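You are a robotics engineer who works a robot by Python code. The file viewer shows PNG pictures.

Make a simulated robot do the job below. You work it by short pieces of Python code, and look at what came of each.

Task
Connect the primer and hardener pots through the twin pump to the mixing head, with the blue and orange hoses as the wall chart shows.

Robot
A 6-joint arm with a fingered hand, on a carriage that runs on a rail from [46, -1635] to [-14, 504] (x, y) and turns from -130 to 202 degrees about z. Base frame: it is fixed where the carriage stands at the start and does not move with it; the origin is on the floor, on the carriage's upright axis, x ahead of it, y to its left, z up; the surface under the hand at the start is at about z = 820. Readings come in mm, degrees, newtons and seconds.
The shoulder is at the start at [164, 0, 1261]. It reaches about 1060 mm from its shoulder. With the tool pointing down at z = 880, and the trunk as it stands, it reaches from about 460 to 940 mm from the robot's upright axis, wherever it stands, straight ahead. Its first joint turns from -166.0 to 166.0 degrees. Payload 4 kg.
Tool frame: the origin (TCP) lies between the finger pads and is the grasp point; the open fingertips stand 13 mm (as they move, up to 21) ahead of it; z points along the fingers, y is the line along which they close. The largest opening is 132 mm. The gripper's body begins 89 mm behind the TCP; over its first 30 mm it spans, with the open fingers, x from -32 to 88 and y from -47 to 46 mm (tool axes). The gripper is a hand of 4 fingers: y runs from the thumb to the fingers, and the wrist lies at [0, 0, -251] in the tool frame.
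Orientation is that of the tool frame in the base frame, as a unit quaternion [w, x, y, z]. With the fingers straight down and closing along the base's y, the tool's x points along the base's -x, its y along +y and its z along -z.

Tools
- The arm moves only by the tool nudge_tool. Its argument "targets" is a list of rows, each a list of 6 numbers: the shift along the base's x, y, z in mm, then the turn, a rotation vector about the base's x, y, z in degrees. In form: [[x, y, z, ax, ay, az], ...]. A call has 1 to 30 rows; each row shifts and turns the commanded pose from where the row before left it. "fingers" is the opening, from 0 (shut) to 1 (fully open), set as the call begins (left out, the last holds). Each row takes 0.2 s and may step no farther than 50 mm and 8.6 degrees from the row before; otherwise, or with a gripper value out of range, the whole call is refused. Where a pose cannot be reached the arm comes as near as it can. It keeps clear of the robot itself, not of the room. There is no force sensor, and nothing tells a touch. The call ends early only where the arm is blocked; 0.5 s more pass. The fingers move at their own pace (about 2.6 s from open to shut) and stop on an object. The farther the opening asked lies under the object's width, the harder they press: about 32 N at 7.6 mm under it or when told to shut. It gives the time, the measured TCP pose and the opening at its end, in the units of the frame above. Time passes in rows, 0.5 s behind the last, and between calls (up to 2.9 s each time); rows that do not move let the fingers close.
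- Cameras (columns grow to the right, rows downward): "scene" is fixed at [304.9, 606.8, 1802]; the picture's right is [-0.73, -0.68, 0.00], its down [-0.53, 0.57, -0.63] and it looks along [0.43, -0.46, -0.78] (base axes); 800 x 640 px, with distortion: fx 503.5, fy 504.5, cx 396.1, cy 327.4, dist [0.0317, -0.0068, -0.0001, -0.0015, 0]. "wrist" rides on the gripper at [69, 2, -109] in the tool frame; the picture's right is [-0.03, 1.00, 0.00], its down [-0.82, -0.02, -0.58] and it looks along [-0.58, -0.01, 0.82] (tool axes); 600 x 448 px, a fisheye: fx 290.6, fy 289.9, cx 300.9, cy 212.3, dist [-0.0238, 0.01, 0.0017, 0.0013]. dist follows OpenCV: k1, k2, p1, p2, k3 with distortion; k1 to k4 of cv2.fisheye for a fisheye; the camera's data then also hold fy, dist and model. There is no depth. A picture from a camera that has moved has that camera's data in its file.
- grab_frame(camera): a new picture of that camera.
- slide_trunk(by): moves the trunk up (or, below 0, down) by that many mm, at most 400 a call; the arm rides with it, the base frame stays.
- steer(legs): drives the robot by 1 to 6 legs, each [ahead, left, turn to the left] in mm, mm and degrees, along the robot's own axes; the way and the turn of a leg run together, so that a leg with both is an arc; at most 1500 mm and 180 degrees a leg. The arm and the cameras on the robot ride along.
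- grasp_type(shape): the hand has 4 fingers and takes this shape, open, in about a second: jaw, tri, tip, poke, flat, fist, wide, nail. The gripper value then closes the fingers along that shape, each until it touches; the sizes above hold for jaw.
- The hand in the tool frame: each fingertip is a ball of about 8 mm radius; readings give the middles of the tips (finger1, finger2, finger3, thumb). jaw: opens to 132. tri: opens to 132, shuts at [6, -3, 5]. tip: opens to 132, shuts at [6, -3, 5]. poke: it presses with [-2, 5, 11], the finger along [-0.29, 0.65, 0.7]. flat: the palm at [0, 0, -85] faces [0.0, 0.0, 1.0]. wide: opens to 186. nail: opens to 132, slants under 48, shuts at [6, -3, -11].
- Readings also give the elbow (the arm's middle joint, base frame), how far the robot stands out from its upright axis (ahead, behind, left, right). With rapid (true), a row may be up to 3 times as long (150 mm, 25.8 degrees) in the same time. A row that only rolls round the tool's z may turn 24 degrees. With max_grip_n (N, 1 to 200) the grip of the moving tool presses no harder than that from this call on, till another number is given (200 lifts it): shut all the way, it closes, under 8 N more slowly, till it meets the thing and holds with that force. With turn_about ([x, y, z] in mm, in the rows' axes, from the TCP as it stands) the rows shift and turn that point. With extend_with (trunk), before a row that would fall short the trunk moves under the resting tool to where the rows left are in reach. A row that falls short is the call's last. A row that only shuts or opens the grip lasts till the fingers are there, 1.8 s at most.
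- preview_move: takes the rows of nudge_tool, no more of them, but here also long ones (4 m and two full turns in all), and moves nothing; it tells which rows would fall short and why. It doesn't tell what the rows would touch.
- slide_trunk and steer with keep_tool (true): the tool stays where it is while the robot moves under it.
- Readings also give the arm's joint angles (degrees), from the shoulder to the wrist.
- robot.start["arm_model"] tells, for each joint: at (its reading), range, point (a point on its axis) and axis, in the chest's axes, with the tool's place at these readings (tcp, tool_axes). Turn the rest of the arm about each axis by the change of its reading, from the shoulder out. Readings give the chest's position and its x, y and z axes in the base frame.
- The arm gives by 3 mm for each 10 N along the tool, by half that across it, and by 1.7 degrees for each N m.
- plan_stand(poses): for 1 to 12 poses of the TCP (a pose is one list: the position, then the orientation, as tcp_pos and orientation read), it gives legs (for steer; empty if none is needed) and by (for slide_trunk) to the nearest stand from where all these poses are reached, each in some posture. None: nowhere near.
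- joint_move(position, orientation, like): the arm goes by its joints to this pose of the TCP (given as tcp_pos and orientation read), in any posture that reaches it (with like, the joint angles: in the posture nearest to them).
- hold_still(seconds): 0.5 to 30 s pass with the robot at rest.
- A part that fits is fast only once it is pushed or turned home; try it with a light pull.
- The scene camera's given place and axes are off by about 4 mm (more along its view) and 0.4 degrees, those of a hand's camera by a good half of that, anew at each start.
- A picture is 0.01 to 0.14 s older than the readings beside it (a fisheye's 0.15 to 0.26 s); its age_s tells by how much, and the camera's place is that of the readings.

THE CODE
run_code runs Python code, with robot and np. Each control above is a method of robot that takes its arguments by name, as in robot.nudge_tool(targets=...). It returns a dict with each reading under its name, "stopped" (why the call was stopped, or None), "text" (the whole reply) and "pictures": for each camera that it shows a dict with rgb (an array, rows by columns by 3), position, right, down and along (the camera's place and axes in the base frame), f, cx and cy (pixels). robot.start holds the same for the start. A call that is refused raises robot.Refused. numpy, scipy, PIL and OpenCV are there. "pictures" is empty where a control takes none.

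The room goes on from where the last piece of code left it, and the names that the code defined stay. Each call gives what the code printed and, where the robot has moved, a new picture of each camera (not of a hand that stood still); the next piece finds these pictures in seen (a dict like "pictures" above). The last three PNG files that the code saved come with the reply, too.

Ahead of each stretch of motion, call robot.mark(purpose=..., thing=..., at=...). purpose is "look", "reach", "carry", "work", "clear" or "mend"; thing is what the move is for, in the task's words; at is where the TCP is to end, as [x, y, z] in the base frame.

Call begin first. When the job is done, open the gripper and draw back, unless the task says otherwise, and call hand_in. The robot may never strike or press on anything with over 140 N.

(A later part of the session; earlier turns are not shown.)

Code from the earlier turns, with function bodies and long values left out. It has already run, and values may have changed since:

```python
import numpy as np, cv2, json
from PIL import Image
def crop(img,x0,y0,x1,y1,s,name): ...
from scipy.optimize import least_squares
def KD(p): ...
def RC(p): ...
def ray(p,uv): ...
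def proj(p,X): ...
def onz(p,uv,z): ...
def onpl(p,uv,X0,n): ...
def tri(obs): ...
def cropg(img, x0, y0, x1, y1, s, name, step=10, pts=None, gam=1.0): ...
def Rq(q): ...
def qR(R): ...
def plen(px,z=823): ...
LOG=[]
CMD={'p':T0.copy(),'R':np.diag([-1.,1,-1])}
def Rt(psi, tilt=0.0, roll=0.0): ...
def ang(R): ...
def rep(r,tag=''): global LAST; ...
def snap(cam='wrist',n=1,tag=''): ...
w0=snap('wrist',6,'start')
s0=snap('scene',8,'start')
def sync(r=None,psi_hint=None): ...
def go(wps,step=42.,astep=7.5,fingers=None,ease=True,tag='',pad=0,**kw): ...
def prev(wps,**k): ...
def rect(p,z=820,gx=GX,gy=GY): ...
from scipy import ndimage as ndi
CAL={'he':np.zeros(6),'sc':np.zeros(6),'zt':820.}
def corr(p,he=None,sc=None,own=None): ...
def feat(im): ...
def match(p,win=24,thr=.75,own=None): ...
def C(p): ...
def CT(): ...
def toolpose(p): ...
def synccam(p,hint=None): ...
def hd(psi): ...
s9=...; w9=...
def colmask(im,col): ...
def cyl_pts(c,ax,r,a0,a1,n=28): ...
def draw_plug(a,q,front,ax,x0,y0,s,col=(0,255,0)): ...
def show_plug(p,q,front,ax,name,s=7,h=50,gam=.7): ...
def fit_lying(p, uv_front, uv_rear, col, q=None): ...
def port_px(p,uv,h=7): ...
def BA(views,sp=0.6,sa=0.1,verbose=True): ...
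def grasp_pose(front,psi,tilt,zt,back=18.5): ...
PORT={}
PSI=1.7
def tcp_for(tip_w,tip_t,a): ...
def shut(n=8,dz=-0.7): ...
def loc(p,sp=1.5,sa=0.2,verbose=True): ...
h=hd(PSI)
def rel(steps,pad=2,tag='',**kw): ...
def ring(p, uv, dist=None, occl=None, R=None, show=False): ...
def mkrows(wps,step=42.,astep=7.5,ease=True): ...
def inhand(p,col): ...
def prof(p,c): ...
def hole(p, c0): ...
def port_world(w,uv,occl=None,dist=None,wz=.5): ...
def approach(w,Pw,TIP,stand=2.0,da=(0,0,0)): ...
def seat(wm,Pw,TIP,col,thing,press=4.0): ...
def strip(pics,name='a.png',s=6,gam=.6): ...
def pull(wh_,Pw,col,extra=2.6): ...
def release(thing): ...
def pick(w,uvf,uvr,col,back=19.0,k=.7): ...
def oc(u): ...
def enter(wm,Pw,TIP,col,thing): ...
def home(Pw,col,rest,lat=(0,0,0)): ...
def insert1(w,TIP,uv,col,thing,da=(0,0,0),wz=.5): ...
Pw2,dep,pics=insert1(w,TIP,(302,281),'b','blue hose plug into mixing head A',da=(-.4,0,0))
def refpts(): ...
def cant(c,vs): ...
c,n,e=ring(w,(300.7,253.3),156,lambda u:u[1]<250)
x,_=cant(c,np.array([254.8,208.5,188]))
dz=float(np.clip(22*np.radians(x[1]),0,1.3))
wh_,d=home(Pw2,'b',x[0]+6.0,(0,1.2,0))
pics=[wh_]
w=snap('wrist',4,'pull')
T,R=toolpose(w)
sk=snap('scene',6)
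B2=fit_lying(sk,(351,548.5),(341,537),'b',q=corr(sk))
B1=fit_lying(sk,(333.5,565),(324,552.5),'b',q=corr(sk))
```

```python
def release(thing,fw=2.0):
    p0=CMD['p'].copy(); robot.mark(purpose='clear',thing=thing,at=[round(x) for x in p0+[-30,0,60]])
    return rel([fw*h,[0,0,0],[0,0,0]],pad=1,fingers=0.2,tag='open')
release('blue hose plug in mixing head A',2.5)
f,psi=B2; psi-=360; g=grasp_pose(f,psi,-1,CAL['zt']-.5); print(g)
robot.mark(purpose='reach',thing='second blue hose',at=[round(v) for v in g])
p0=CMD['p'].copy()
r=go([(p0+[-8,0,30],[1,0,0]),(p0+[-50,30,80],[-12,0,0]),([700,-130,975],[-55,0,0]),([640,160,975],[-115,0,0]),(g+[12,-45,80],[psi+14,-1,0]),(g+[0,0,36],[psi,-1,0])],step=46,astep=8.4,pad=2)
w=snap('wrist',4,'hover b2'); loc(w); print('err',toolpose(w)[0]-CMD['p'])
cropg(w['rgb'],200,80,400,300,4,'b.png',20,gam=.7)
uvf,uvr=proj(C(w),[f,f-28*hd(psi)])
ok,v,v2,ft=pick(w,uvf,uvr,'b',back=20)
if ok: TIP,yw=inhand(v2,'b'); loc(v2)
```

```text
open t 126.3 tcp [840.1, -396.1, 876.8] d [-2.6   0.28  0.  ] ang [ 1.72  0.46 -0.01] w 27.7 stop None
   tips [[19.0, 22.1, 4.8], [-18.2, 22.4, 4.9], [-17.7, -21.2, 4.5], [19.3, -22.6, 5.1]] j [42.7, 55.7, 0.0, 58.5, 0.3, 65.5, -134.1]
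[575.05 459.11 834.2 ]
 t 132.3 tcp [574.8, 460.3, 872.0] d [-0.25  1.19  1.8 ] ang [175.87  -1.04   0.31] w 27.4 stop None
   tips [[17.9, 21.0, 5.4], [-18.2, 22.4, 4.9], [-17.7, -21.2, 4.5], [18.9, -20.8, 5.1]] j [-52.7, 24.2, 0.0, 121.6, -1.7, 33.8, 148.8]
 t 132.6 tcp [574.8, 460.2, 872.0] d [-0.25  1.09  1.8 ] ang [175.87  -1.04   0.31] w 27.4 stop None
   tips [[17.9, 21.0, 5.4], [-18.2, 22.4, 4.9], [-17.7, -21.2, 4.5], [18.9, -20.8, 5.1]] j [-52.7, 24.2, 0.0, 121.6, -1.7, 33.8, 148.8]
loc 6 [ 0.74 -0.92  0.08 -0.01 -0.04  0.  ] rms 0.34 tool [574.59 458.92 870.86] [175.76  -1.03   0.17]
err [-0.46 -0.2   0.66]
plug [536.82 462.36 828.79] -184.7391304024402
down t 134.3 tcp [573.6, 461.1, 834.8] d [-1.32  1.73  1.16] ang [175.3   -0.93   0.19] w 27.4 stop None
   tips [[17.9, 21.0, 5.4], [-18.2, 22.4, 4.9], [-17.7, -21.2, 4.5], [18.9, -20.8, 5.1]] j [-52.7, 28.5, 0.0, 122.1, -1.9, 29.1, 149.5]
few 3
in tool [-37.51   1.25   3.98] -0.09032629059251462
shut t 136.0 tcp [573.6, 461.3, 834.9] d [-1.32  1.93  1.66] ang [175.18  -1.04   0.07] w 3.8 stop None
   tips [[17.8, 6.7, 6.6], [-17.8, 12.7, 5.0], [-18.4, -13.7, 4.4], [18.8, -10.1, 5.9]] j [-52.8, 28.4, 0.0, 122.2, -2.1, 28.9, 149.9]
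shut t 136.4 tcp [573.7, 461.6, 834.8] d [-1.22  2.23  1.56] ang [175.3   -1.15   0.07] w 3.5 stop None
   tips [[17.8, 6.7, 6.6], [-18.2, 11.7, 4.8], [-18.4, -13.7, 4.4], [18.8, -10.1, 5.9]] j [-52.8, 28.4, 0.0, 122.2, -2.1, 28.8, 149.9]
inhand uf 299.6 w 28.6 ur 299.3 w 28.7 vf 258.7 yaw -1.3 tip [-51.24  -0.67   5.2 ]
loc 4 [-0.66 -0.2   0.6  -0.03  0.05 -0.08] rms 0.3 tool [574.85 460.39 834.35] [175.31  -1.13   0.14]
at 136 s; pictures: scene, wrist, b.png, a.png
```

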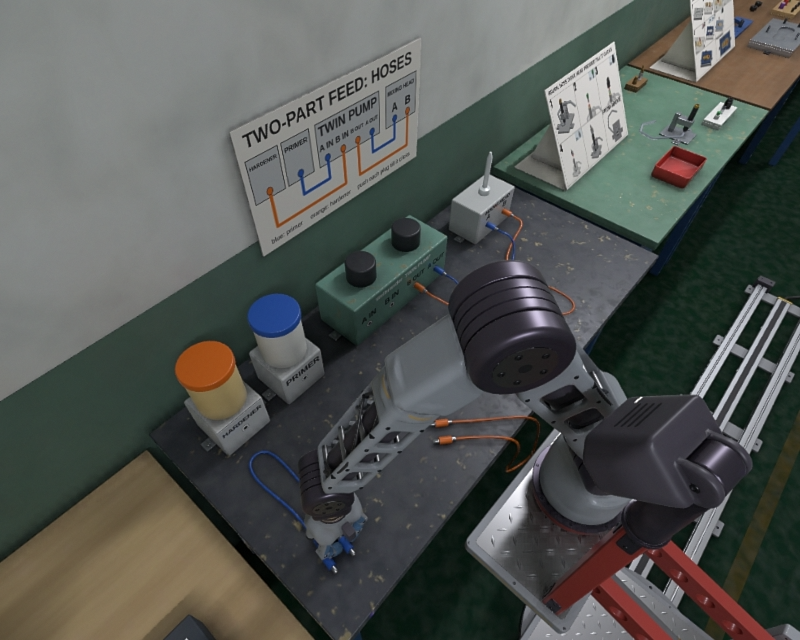

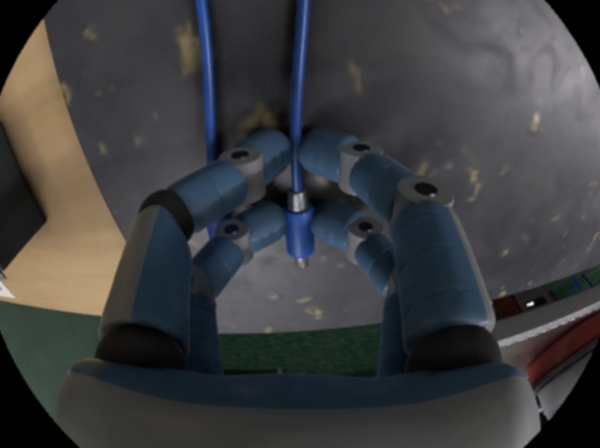

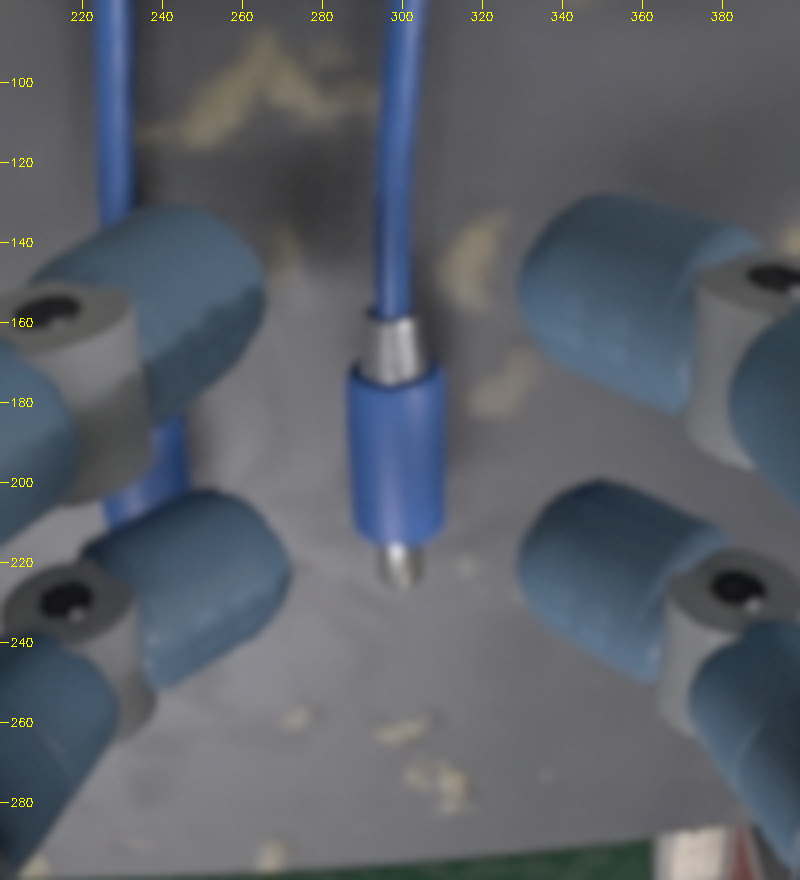

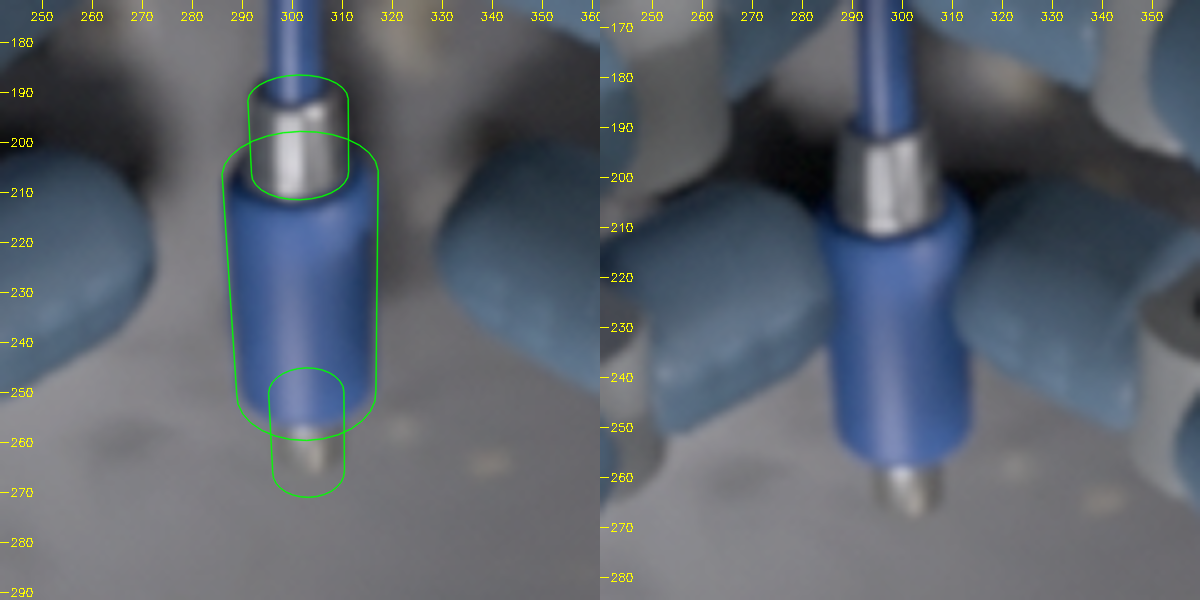

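```python
q=corr(s0)
PORT['prim']=np.array([856.3,292.7,870.9]); PORT['AIN']=np.array([862.3,88.2,870.9]); PORT['BIN']=np.array([864.6,7.8,870.9]); PORT['hard']=np.array([851.6,452.3,870.9])
top=[onpl(q,u,PORT['prim']+h,h) for u in [(281.5,379.5),(320,350)]]; print(top); zb=np.mean([t[2] for t in top]); back=onz(q,(248.5,353),zb); print(back)
cen=(top[1]+back)/2; print(cen,(cen-PORT['prim'])@h)
def circ(c,r): t=np.linspace(0,2*np.pi,60); return c+r*np.c_[np.cos(t),np.sin(t),0*t]
# pot foot and lid edges
foot=np.array([onz(q,u,zb) for u in [(264,358),(271,364.5),(281,367),(292,365),(301,359),(306,350)]])
s=least_squares(lambda x:np.linalg.norm(foot[:,:2]-x[:2],axis=1)-x[2],[*cen[:2],45]); print('foot',s.x,s.fun,'setback',(np.r_[s.x[:2],0]-PORT['prim'])@h-s.x[2])
cf=s.x[:2]
lidpx=[(247.3,316),(252,303),(262,295.5),(277,293),(292,297.5),(299,308),(296,320),(285,329),(272,332),(257,328)]
s=least_squares(lambda x:np.linalg.norm(np.array([onz(q,u,x[0]) for u in lidpx])[:,:2]-cf,axis=1)-x[1],[1030,48]); print('lid',s.x,s.fun)
# the block on the hand's front, from scene pictures with known hand pose
for p,T_,R_,px in [(s0,*toolpose(w0),[(578,66.5),(573,84)]),(s9,w9['T'],w9['R'],[(527.5,172.5),(524,183.5)])]:
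    for dy in (0,11): print(dy,[R_.T@(onpl(corr(p),u,T_+dy*R_[:,1],R_[:,1])-T_) for u in px])
```

```text
[array([855.74, 345.33, 921.73]), array([858.89, 239.02, 915.15])]
[961.46 349.75 918.44]
[910.18 294.39 916.8 ] 53.90143036199666
foot [913.85 290.95  46.25] [ 0.1  -0.22  0.08  0.13 -0.1   0.01] setback 11.227092817215237
lid [1042.13   50.24] [ 1.15  1.57  1.87 -0.95 -2.4  -2.   -0.28  1.16  0.98 -1.11]
0 [array([ -53.57,   -0.  , -133.21]), array([ -53.59,   -0.  , -100.97])]
11 [array([ -48.8 ,   11.  , -138.21]), array([ -48.83,   11.  , -106.34])]
0 [array([ -53.36,    0.  , -138.24]), array([ -53.01,    0.  , -103.47])]
11 [array([ -49.03,   11.  , -146.33]), array([ -48.68,   11.  , -111.91])]
at 136 s; pictures: none, as the robot has not moved
```

```python
TIP=np.array([-50.8,0.2,5.0])
a=[PSI-.5,1.0,0]; pre=tcp_for(PORT['prim']-14*h,TIP,a); print(pre)
p0=CMD['p'].copy(); a0=CMD['a'][0]
wps=[(p0+[0,0,25],[a0+1,-1,0]),([590,415,930],[-145,0,0]),([630,335,950],[-85,0,0]),([700,295,925],[-30,.5,0]),(pre+[-42,-1,16],[-8,1,0]),(pre+[-14,0,1],[a[0]-1,1,0]),(pre,a)]
prev(wps,step=35,astep=8.4)
robot.mark(purpose='carry',thing='blue hose to the primer pot',at=[round(x) for x in pre+26*h])
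r=go(wps,step=35,astep=8.4,pad=2)
w=snap('wrist',4,'prePRIM'); loc(w); print('err',toolpose(w)[0]-CMD['p'])
Image.fromarray(np.hstack([cropg(x['rgb'],250,130,350,320,6,None,10,gam=.7) for x in (v2,w)])).save('a.png')
_=inhand(w,'b')
```

```text
[791.44 291.02 875.01]
28 every row is in reach
fingertips at the last pose, as now bent (base frame): [[772.0, 298.0, 869.0], [808.0, 304.0, 870.0], [809.0, 278.0, 870.0], [772.0, 281.0, 869.0]]
 t 142.5 tcp [790.2, 289.8, 874.3] d [-1.24 -1.22 -0.71] ang [ 1.03  0.92 -0.12] w 3.5 stop None
   tips [[17.8, 6.7, 6.6], [-18.2, 11.7, 4.8], [-18.4, -13.7, 4.4], [18.8, -10.1, 5.9]] j [-21.3, 30.6, 0.0, 108.6, -0.6, 40.0, -68.8]
loc 14 [-0.58  0.42 -0.13  0.03  0.1  -0.01] rms 1.28 tool [789.87 290.95 875.72] [1.07 0.86 0.  ]
err [-1.57 -0.06  0.71]
inhand uf 299.2 w 28.4 ur 297.6 w 30.5 vf 258.6 yaw 0.2 tip [-51.2  -0.4   5.2]
at 143 s; pictures: scene, wrist, a.png
```

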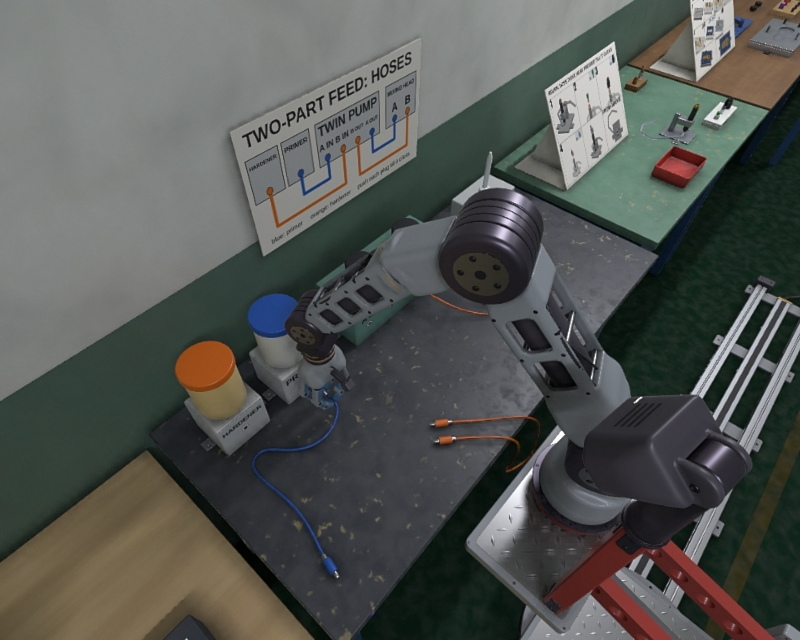

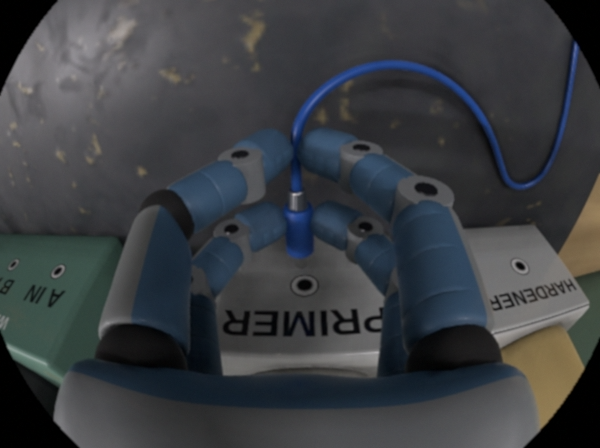

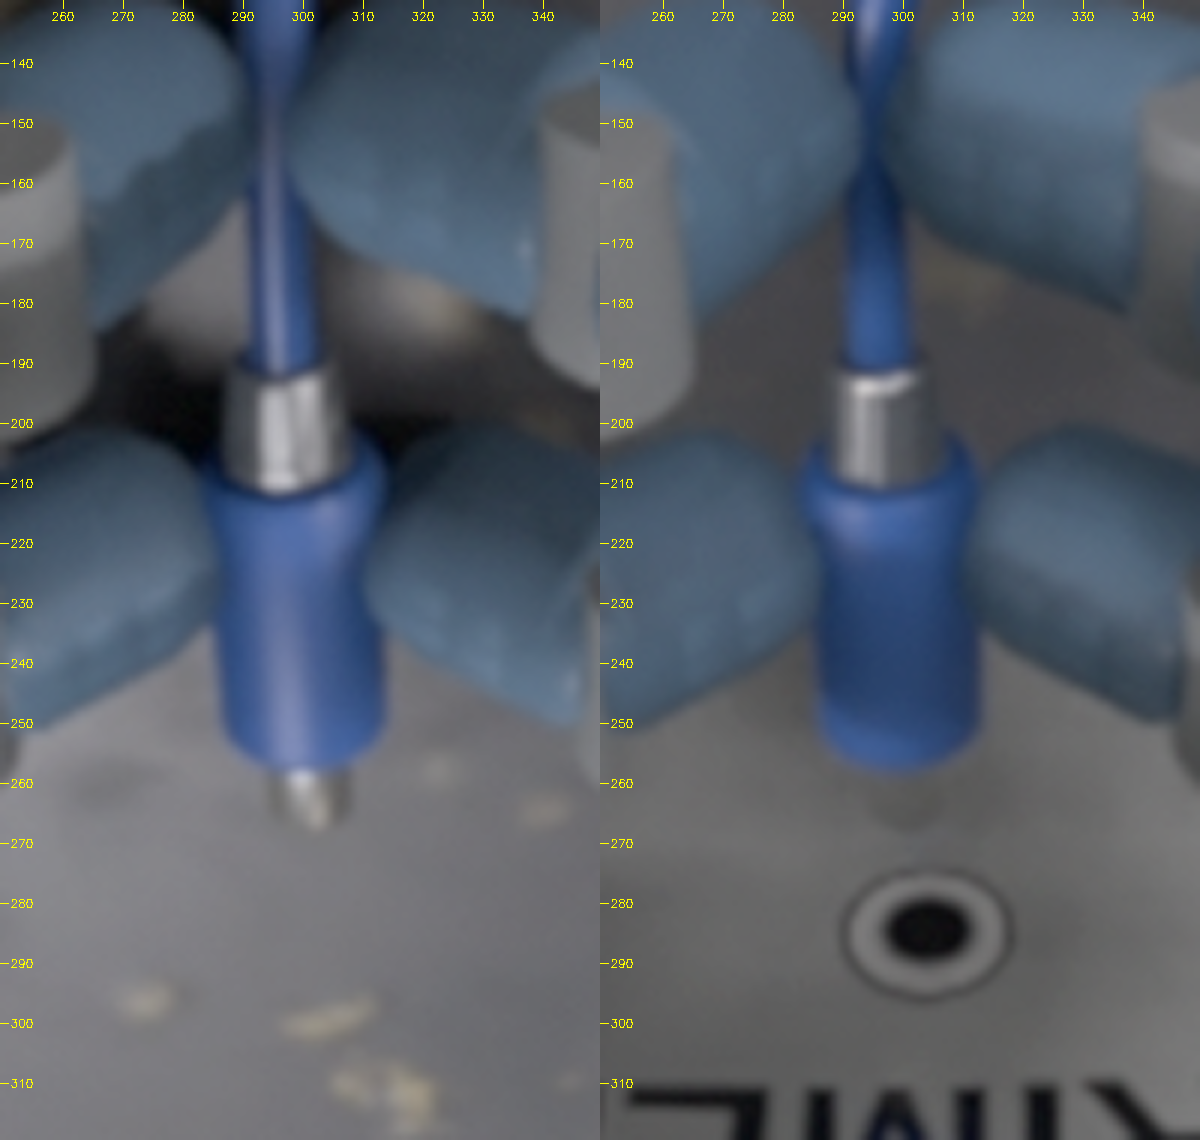

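```python
def insert1(w,TIP,uv,col,thing,da=(0,0,0),wz=.5):
    Pw=port_world(w,port_px(w,uv,9),wz=wz)
    approach(w,Pw,TIP,stand=2.5,da=np.array(da,float)); ut=proj(CT(),TIP); pics=[]; dep=None
    for it in range(3):
        wm=snap('wrist',4,'mouth'); loc(wm); T,R=toolpose(wm); print('err',T-CMD['p'],'tip-port',T+R@TIP-Pw)
        Pw2=port_world(wm,proj(C(wm),Pw),lambda u: u[1]<ut[1]-1 and abs(u[0]-ut[0])<14,164,wz=wz); e=T+R@TIP-Pw2; lat=e-(e@h)*h; print('tip-port',e)
        pics.append(wm)
        if np.linalg.norm(lat)<.85:
            we_,dep=enter(wm,Pw2,TIP,col,thing); pics.append(we_); break
        if it==2 or np.linalg.norm(lat)>3: break
        rel([-lat*.6,-lat*.3],pad=2,tag='trim')
    strip(pics[-3:],s=6); return Pw2,dep,pics
TIP=np.array([-50.7,-0.15,5.0])
Pw2,dep,pics=insert1(w,TIP,(304.2,285),'b','blue hose plug into the primer pot',da=(.2,0,0))
```

```text
ring [-65.69   1.48   3.39] [304.1 284.8] 72 0.031 [855.56 293.66 873.31] [858.51 293.68 870.9 ]
move [13.91  1.66  0.63]
approach t 144.0 tcp [803.5, 293.3, 875.5] d [-1.85  0.62 -0.14] ang [ 1.49  1.03 -0.13] w 3.5 stop None
   tips [[17.8, 6.7, 6.6], [-18.2, 11.7, 4.8], [-18.4, -13.7, 4.4], [18.8, -10.1, 5.9]] j [-21.0, 32.0, 0.0, 105.9, -0.6, 41.2, -69.6]
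loc 8 [-0.06  0.23 -0.12 -0.05 -0.07  0.  ] rms 0.57 tool [803.34 292.99 874.96] [ 1.67  1.04 -0.06]
err [-2.01  0.31 -0.69] tip-port [-2.93  0.65 -1.23]
ring [-52.87  -1.34   3.97] [298.7  269.65] 48 0.032 [856.29 293.19 871.95] [857.45 293.18 870.9 ]
tip-port [-2.76  1.13 -0.54]
trim t 144.9 tcp [803.8, 292.7, 876.6] d [-1.58  1.11  0.47] ang [ 1.49  1.03 -0.13] w 3.5 stop None
   tips [[17.8, 6.7, 6.6], [-18.2, 11.7, 4.8], [-18.4, -13.7, 4.4], [18.8, -10.1, 5.9]] j [-20.8, 31.9, 0.0, 105.9, -0.6, 41.4, -69.8]
loc 8 [-0.96  0.39  1.08 -0.07 -0.07  0.12] rms 0.65 tool [803.89 292.13 876.92] [1.64 1.02 0.  ]
err [-1.49  0.54  0.79] tip-port [-2.38 -0.24  0.71]
ring [-52.42  -0.11   5.51] [300.86 267.14] 42 0.029 [856.38 293.52 872.34] [857.94 293.51 870.9 ]
tip-port [-2.51 -0.09  1.2 ]
trim t 145.8 tcp [805.0, 292.7, 874.2] d [-0.38  1.1  -0.85] ang [ 1.49  1.03 -0.13] w 3.5 stop None
   tips [[17.8, 6.7, 6.6], [-18.2, 11.7, 4.8], [-18.4, -13.7, 4.4], [18.8, -10.1, 5.9]] j [-20.8, 32.0, 0.0, 105.9, -0.6, 41.3, -69.8]
loc 8 [-0.78  0.4   0.53 -0.03 -0.04  0.02] rms 0.59 tool [803.91 292.08 875.5 ] [ 1.66  1.04 -0.04]
err [-1.47  0.48  0.45] tip-port [-2.36 -0.28 -0.68]
ring [-52.5   -0.09   4.41] [300.89 268.62] 45 0.032 [856.46 293.5  872.04] [857.72 293.5  870.9 ]
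tip-port [-2.41 -0.11 -0.05]
enter t 147.1 tcp [810.7, 293.0, 875.2] d [-1.59  1.17  0.11] ang [ 1.49  0.92 -0.13] w 3.5 stop None
   tips [[17.8, 6.7, 6.6], [-18.2, 11.7, 4.8], [-18.4, -13.7, 4.4], [18.8, -10.1, 5.9]] j [-20.6, 32.6, 0.0, 104.7, -0.5, 41.9, -70.1]
loc 7 [-0.51 -0.07  0.1  -0.02  0.02  0.03] rms 0.56 tool [809.86 291.92 875.36] [ 1.67  0.87 -0.03]
inhand uf 299.5 w 28.4 ur 297.5 w 30.5 vf 257.7 yaw 0.8 tip [-50.54  -0.06   5.2 ]
tip-port [ 3.52 -0.25 -0.34]
at 147 s; pictures: scene, wrist, a.png
```

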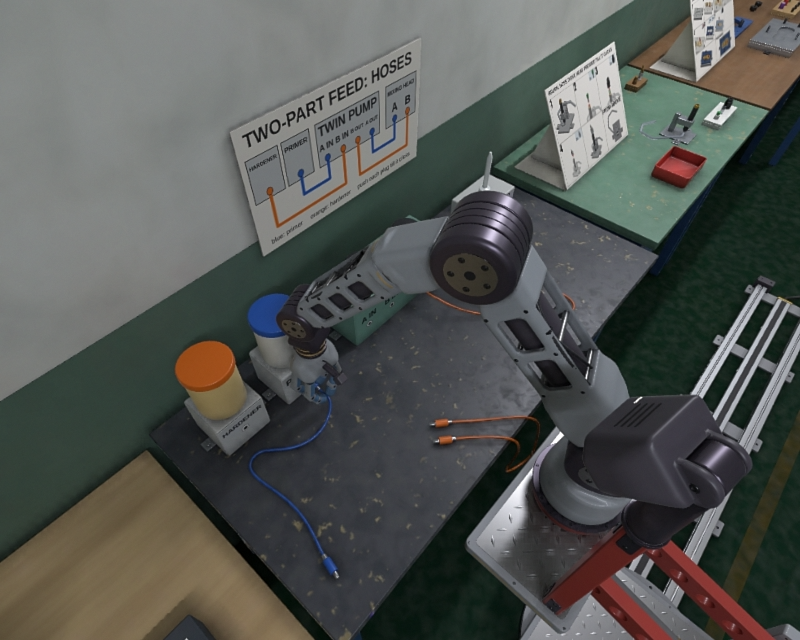

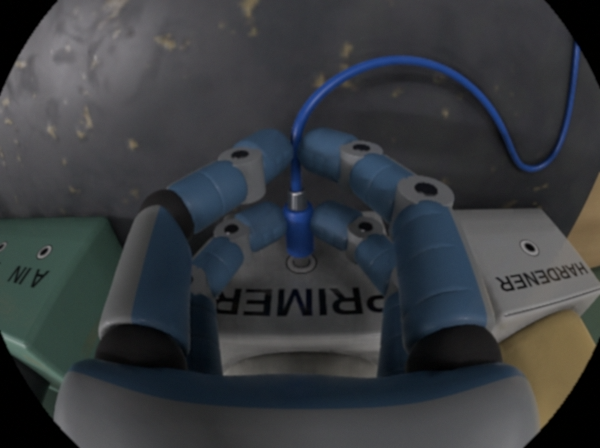

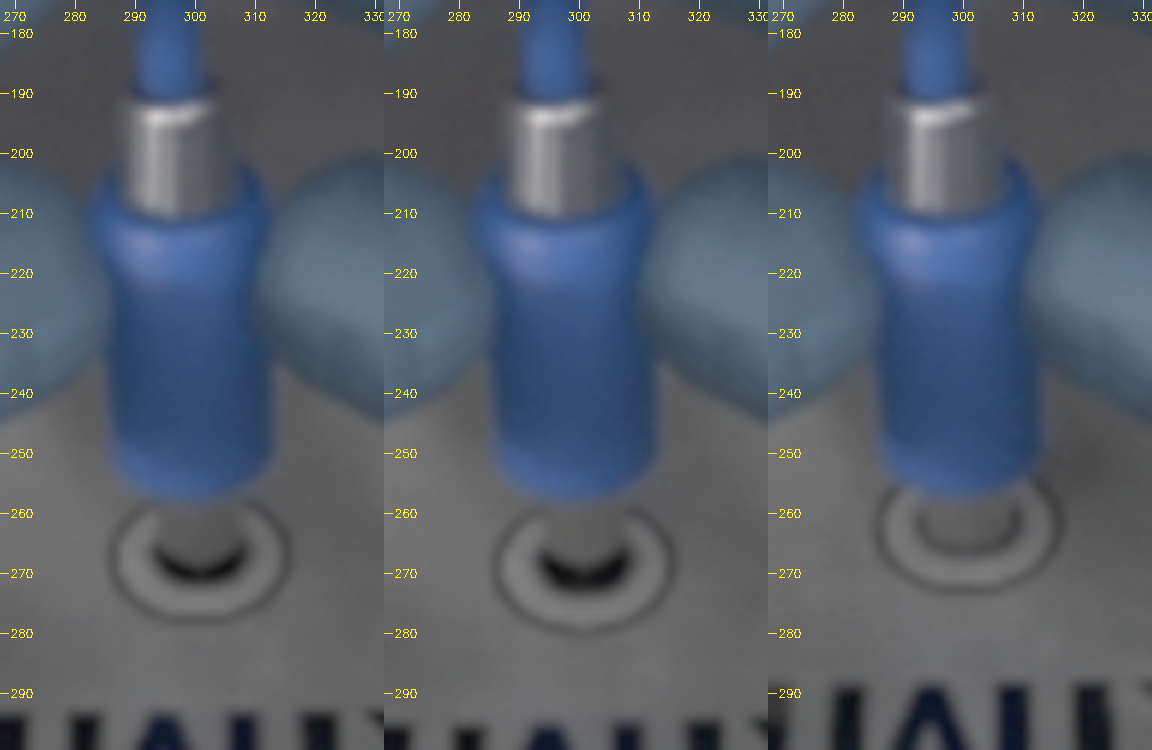

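```python
PORT['prim']=Pw2
wh_,d=home(Pw2,'b',12.3,(0,0,.6)); pics=[wh_]
if d>11: pics.append(pull(wh_,Pw2,'b',extra=1.8))
strip(pics,s=8)
```

```text
home t 148.6 tcp [820.2, 293.8, 875.1] d [-4.39  1.6  -0.59] ang [ 1.6   0.57 -0.01] w 3.6 stop None
   tips [[18.0, 7.3, 4.9], [-18.4, 10.9, 4.3], [-18.2, -11.7, 4.0], [18.9, -8.6, 6.0]] j [-20.2, 33.7, 0.0, 102.7, -0.5, 43.0, -70.5]
loc 6 [-0.04  0.58  0.43 -0.05 -0.03  0.05] rms 0.59 tool [819.67 292.01 874.99] [ 1.68  0.63 -0.12]
inhand uf 300.1 w 28.6 ur 298.2 w 30.0 vf 257.1 yaw 0.7 tip [-50.07   0.21   5.2 ]
depth 12.679486311010102 lag 4.917997142780233
pull t 149.9 tcp [819.5, 292.3, 875.5] d [ 1.63  0.3  -0.19] ang [ 1.49  1.15 -0.01] w 3.5 stop None
   tips [[17.3, 7.1, 5.5], [-17.9, 12.8, 5.6], [-17.5, -12.8, 5.6], [19.0, -10.2, 5.9]] j [-20.3, 33.3, 0.0, 103.4, -0.6, 42.3, -70.3]
loc 6 [-0.18 -0.05  0.7  -0.07 -0.01 -0.01] rms 0.64 tool [818.75 292.1  875.6 ] [ 1.7   1.22 -0.04]
inhand uf 300.0 w 28.9 ur 298.1 w 29.8 vf 257.6 yaw 0.6 tip [-50.43   0.08   5.2 ]
depth 12.169697257283019 lag -0.8798733010811775
at 150 s; pictures: scene, wrist, a.png
```

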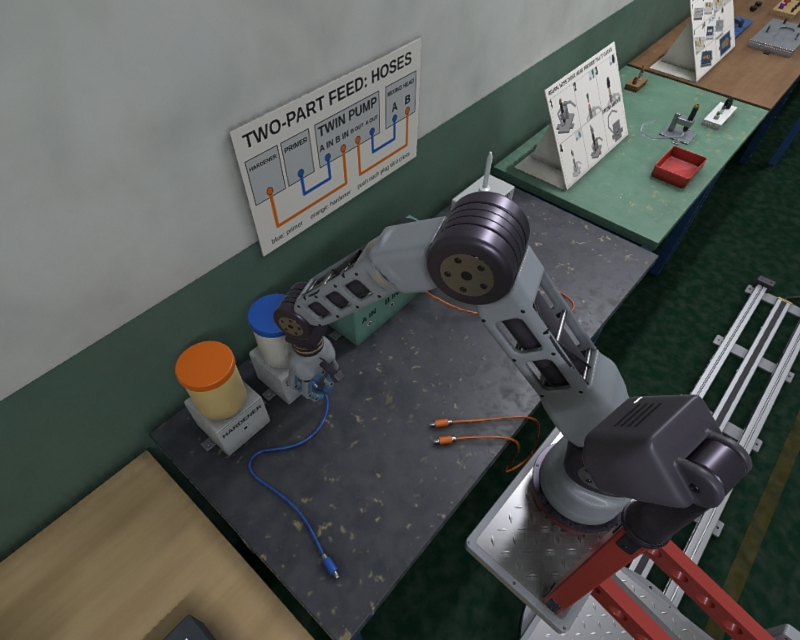

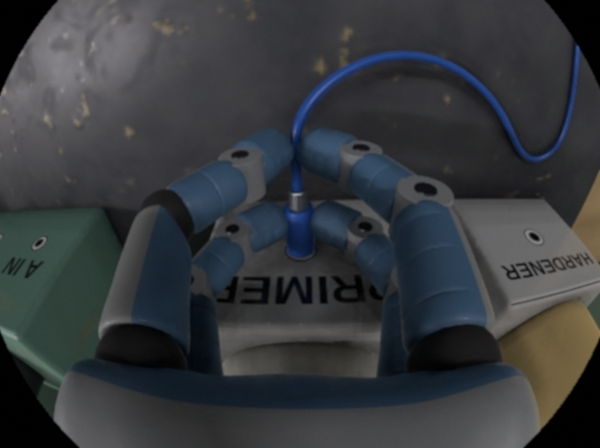

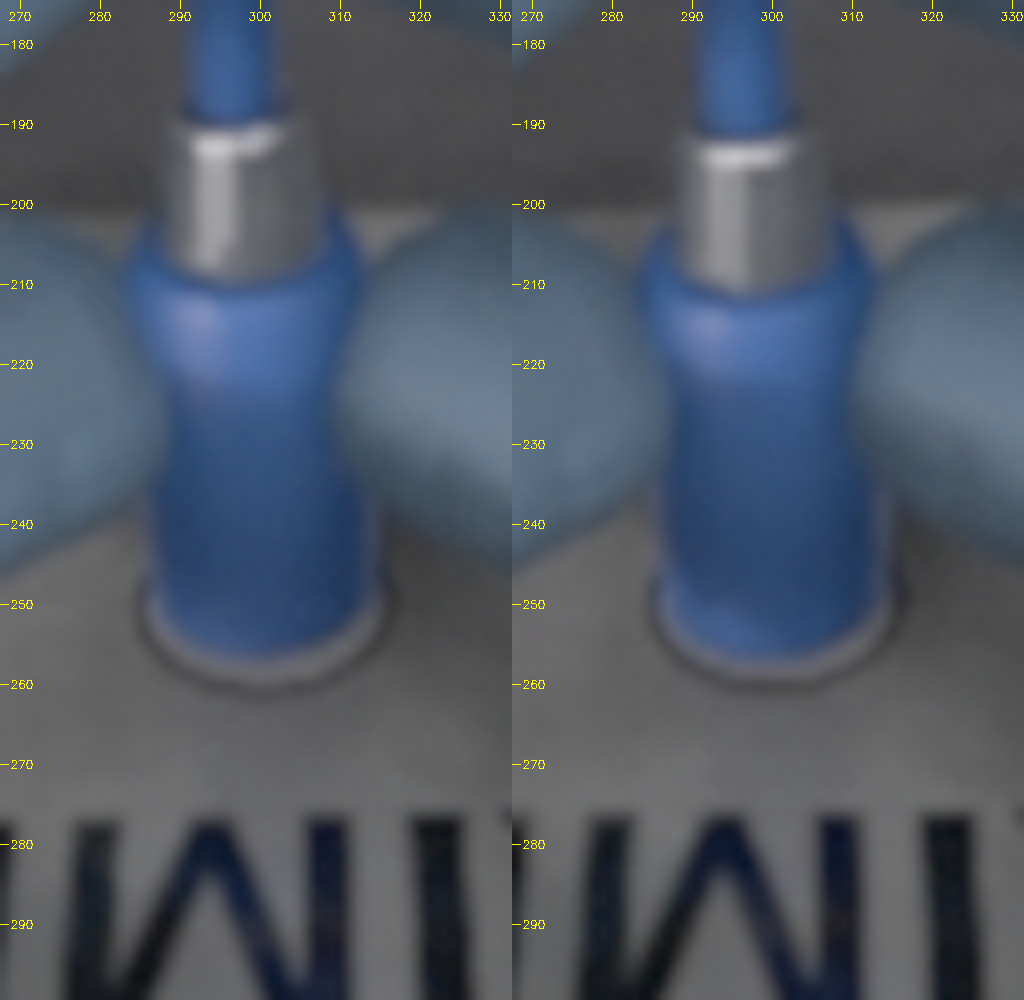

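```python
pl=[p for p in LOG if p['tag']=='pull']
def axprof(p,u0,v0=180,v1=268):
    im=p['rgb'].astype(np.float32); vs=np.arange(v0,v1,.1); us=u0+np.arange(-2,2.1,1)
    return vs,np.stack([np.mean([ndi.map_coordinates(im[...,k],[vs,np.full_like(vs,u)],order=3) for u in us],0) for k in range(3)],1)
for p,u0,col in zip(pl,(299.7,299,301.5,297.5,297.7,300),'oobbbb'):
    vs,P=axprof(p,u0); g=P.mean(1); ch=(P[:,0]-P[:,2]) if col=='o' else (P[:,2]-P[:,0])
    m=(vs>240); top=np.median(ch[(vs>243)&(vs<249)]); lo=np.median(ch[vs>263]); vf=vs[m][np.argmax(ch[m]<(top+lo)/2)]
    m2=(vs>vf+.8)&(vs<vf+5); vr=vs[m2][g[m2].argmin()]
    m3=(vs>200)&(vs<215); vj=vs[m3][np.gradient(g)[m3].argmin()]
    m4=(vs>182)&(vs<195); ve=vs[m4][np.gradient(g)[m4].argmax()]
    T,R=toolpose(p); print(col,'front %.1f ring %.1f junction %.1f end %.1f'%(vf,vr,vj,ve),'ring-front %.1f ring-junc %.1f front-junc %.1f'%(vr-vf,vr-vj,vf-vj),'tilt',ang(R)[1].round(2))
Image.fromarray(np.hstack([cropg(p['rgb'],278,228,322,268,7,None,10,gam=.5) for p in (pl[0],pl[2],pl[4],pl[5])])).save('a.png')
sk=snap('scene',8); cropg(sk['rgb'],265,320,345,410,11,'b.png',10,gam=.7);
```

```text
o front 252.0 ring 254.0 junction 204.9 end 187.6 ring-front 2.0 ring-junc 49.1 front-junc 47.1 tilt 1.46
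o front 254.9 ring 257.3 junction 207.9 end 191.2 ring-front 2.4 ring-junc 49.4 front-junc 47.0 tilt 0.55
b front 252.2 ring 255.2 junction 204.7 end 186.4 ring-front 3.0 ring-junc 50.5 front-junc 47.5 tilt 0.47
b front 254.3 ring 256.5 junction 207.6 end 189.3 ring-front 2.2 ring-junc 48.9 front-junc 46.7 tilt 0.32
b front 254.7 ring 256.5 junction 208.2 end 189.7 ring-front 1.8 ring-junc 48.3 front-junc 46.5 tilt 0.42
b front 257.3 ring 260.5 junction 210.2 end 192.5 ring-front 3.2 ring-junc 50.3 front-junc 47.1 tilt 1.22
at 150 s; pictures: a.png, b.png
```

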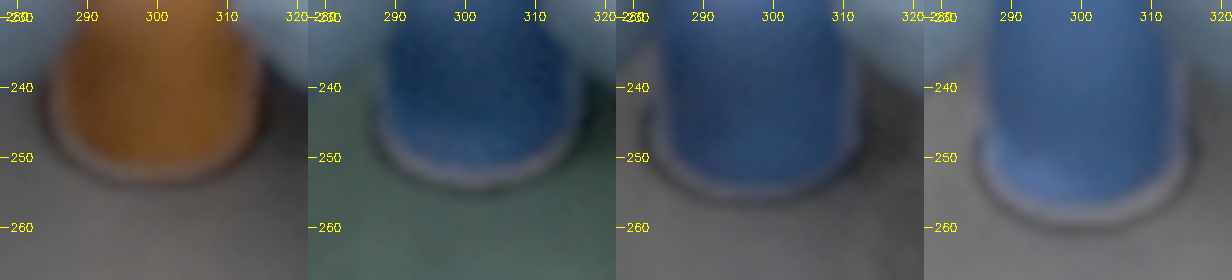

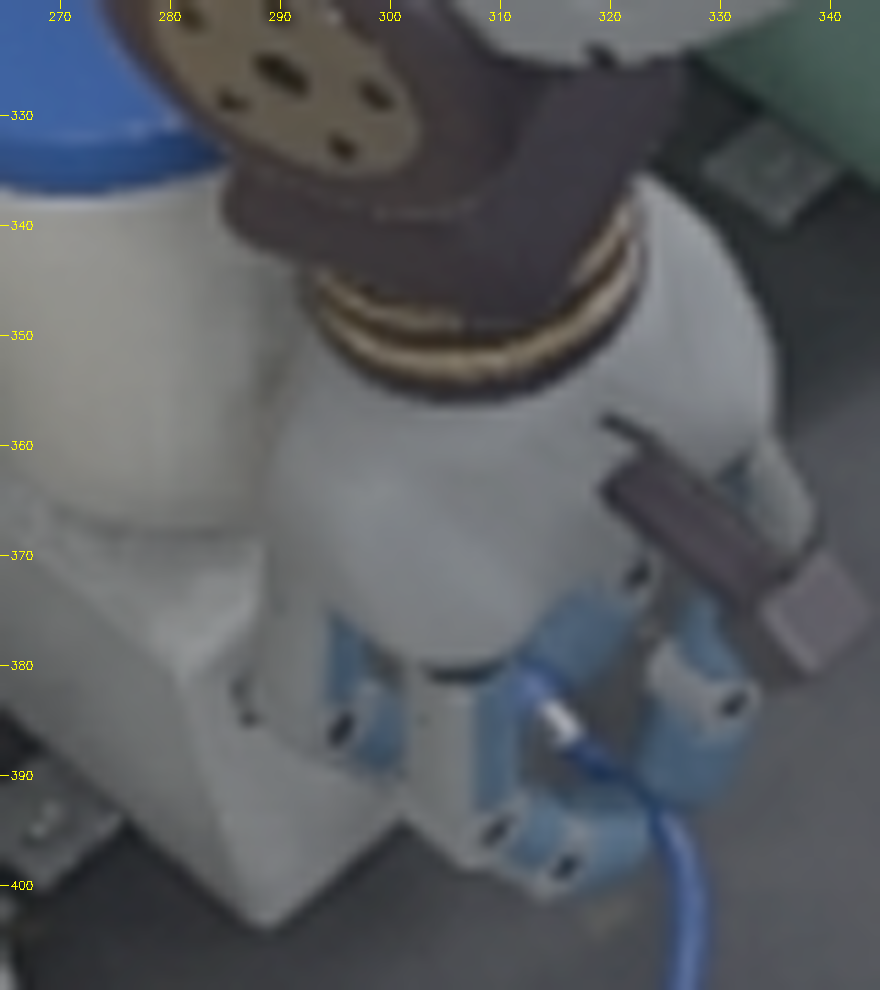

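```python
f,psi=fit_lying(sk,(333.5,568),(325,555),'b',q=corr(sk)); print(f,psi); psi-=360
release('blue hose plug in the primer pot',2.0)
g=grasp_pose(f,psi,-1,CAL['zt']-.5); print(g)
robot.mark(purpose='reach',thing='blue hose, second plug',at=[round(v) for v in g])
p0=CMD['p'].copy()
r=go([(p0+[-16,0,12],[1,1,0]),(p0+[-55,8,55],[-10,1,0]),([690,370,955],[-70,0,0]),(g+[25,-35,85],[psi+40,-1,0]),(g+[0,0,36],[psi,-1,0])],step=40,astep=8.4,pad=2)
w=snap('wrist',4,'hover b1'); loc(w); print('err',toolpose(w)[0]-CMD['p'])
cropg(w['rgb'],200,80,400,300,4,'b.png',20,gam=.7)
uvf,uvr=proj(C(w),[f,f-28*hd(psi)])
ok,v,v2,ft=pick(w,uvf,uvr,'b',back=19)
if ok: TIP,yw=inhand(v2,'b'); loc(v2)
```

```text
[533.15 507.74 828.79] 169.79360349109132
open t 150.8 tcp [818.7, 292.1, 876.5] d [-1.17  0.04  0.81] ang [ 1.49  0.8  -0.12] w 26.2 stop None
   tips [[18.8, 22.4, 5.8], [-17.2, 22.4, 4.6], [-18.0, -22.2, 4.5], [18.1, -22.4, 6.2]] j [-20.2, 33.4, 0.0, 103.1, -0.5, 42.6, -70.5]
[568.99 501.29 834.2 ]
 t 156.9 tcp [567.0, 504.3, 870.0] d [-1.99  3.01 -0.2 ] ang [169.67  -1.05   0.14] w 26.2 stop None
   tips [[19.0, 20.5, 4.1], [-17.2, 22.4, 4.6], [-18.0, -22.2, 4.5], [18.7, -21.4, 4.9]] j [-56.5, 27.4, 0.0, 115.9, -1.7, 36.5, 158.6]
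 t 157.2 tcp [567.1, 504.3, 870.0] d [-1.89  3.01 -0.2 ] ang [169.67  -1.05   0.14] w 26.2 stop None
   tips [[19.0, 20.5, 4.1], [-17.2, 22.4, 4.6], [-18.0, -22.2, 4.5], [18.7, -21.4, 4.9]] j [-56.5, 27.4, 0.0, 115.9, -1.7, 36.4, 158.6]
loc 4 [ 0.47  0.25 -0.09 -0.04  0.    0.18] rms 0.62 tool [566.22 502.6  868.87] [170.    -0.95   0.27]
err [-2.77  1.31 -1.33]
plug [530.7  508.4  828.79] -189.73924698850797
down t 158.9 tcp [567.5, 501.9, 835.7] d [-1.52  0.65  0.67] ang [170.36  -0.93   0.15] w 26.2 stop None
   tips [[19.0, 20.5, 4.1], [-17.2, 22.4, 4.6], [-18.0, -22.2, 4.5], [18.7, -21.4, 4.9]] j [-56.3, 30.9, 0.0, 117.0, -1.9, 31.9, 158.2]
few 3
in tool [-36.42  -1.53   4.52] -0.32781358240481495
shut t 160.6 tcp [568.1, 503.3, 835.4] d [-0.92  2.05  0.77] ang [170.24  -1.17   0.25] w 0.3 stop None
   tips [[17.5, 8.1, 6.8], [-17.6, 14.0, 4.4], [-17.4, -12.8, 5.2], [19.1, -7.9, 7.6]] j [-56.3, 30.9, 0.0, 116.8, -2.0, 32.1, 158.2]
shut t 160.9 tcp [568.0, 503.3, 835.2] d [-1.02  2.05  0.57] ang [170.13  -1.06   0.25] w 0.3 stop None
   tips [[17.9, 7.4, 6.7], [-17.6, 13.5, 5.6], [-17.4, -12.8, 5.2], [18.9, -5.7, 6.8]] j [-56.3, 30.9, 0.0, 116.8, -1.9, 32.1, 158.2]
inhand uf 300.8 w 27.7 ur 301.4 w 30.0 vf 256.1 yaw -2.2 tip [-49.37  -0.26   5.2 ]
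few 3
at 161 s; pictures: scene, wrist, b.png, a.png
```

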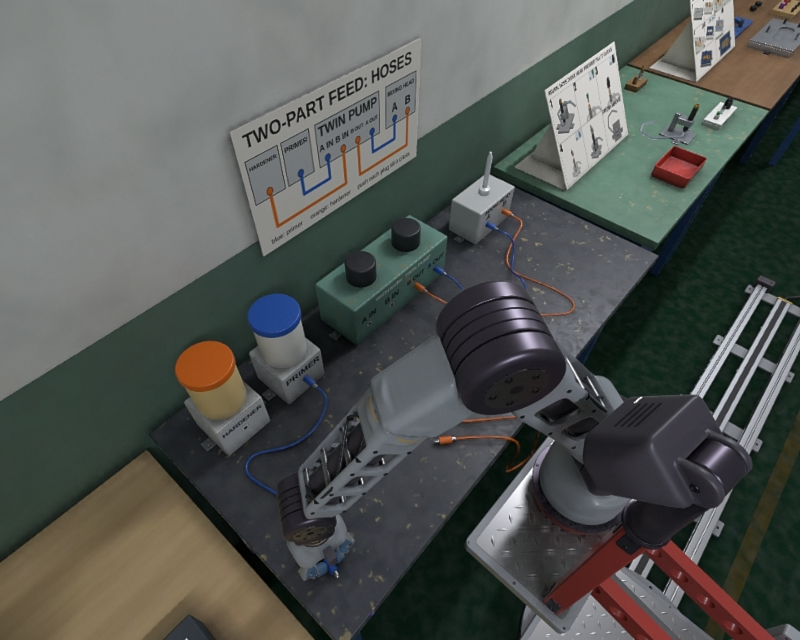

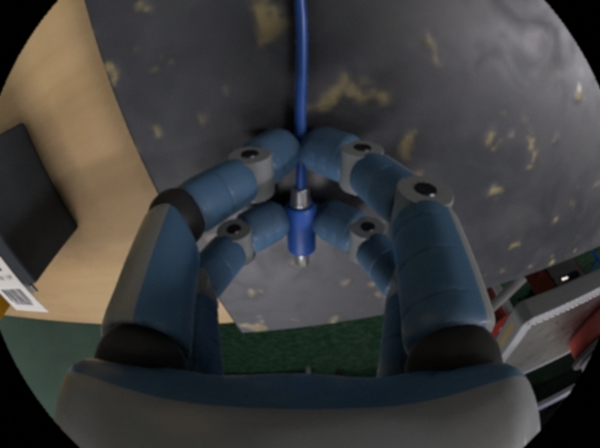

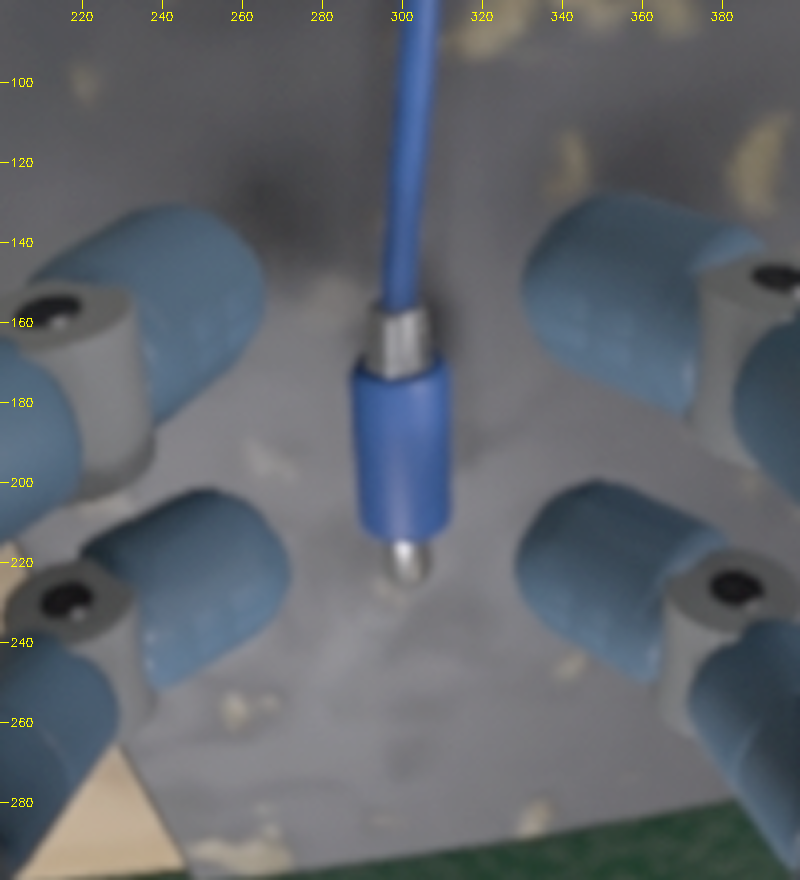

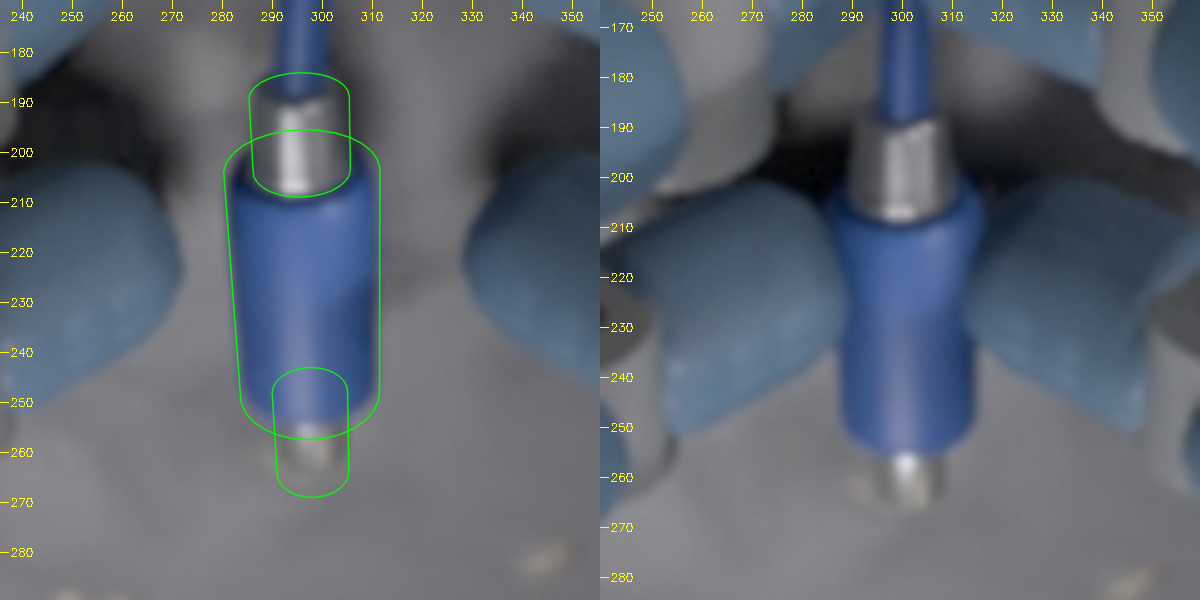

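```python
TIP=np.array([-49.2,0.1,5.2])
a=[PSI+1.2,0.3,0]; pre=tcp_for(PORT['AIN']-14*h,TIP,a); print(pre)
p0=CMD['p'].copy(); a0=CMD['a'][0]
wps=[(p0+[0,-1,25],[a0+1,-1,0]),([580,430,930],[-150,0,0]),([590,295,985],[-95,0,0]),([645,160,980],[-45,0,0]),(pre+[-62,4,36],[-10,.3,0]),(pre+[-15,0,1],[a[0]-1,.3,0]),(pre,a)]
prev(wps,step=38,astep=8.4)
robot.mark(purpose='carry',thing='blue hose to pump A IN',at=[round(x) for x in pre+26*h])
r=go(wps,step=38,astep=8.4,pad=2)
w=snap('wrist',4,'preAIN'); loc(w); print('err',toolpose(w)[0]-CMD['p'])
Image.fromarray(np.hstack([cropg(x['rgb'],250,130,350,320,6,None,10,gam=.7) for x in (v2,w)])).save('a.png')
_=inhand(w,'b')
```

```text
[799.15  85.19 875.84]
29 every row is in reach
fingertips at the last pose, as now bent (base frame): [[779.0, 93.0, 868.0], [815.0, 99.0, 870.0], [816.0, 74.0, 870.0], [779.0, 79.0, 868.0]]
 t 167.0 tcp [798.1, 86.0, 873.6] d [-1.05  0.81 -2.24] ang [ 2.75  0.23 -0.01] w 0.3 stop None
   tips [[18.3, 7.8, 6.3], [-17.6, 13.5, 5.6], [-18.0, -12.2, 5.2], [19.0, -5.8, 6.3]] j [1.7, 28.3, 0.0, 113.2, -0.1, 38.4, -93.8]
 t 167.3 tcp [798.0, 86.1, 873.7] d [-1.15  0.91 -2.14] ang [ 2.75  0.23 -0.01] w 0.3 stop None
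   tips [[18.3, 7.8, 6.3], [-17.6, 13.5, 5.6], [-18.0, -12.2, 5.2], [19.0, -5.8, 6.3]] j [1.7, 28.2, 0.0, 113.3, -0.1, 38.3, -93.8]
loc 8 [-0.95  0.02 -1.29  0.11  0.06 -0.12] rms 0.53 tool [798.57  84.68 873.41] [ 2.65  0.17 -0.02]
err [-0.58 -0.52 -2.43]
inhand uf 300.9 w 28.4 ur 299.5 w 29.4 vf 255.3 yaw 0.2 tip [-48.79   0.49   5.2 ]
at 167 s; pictures: scene, wrist, a.png
```

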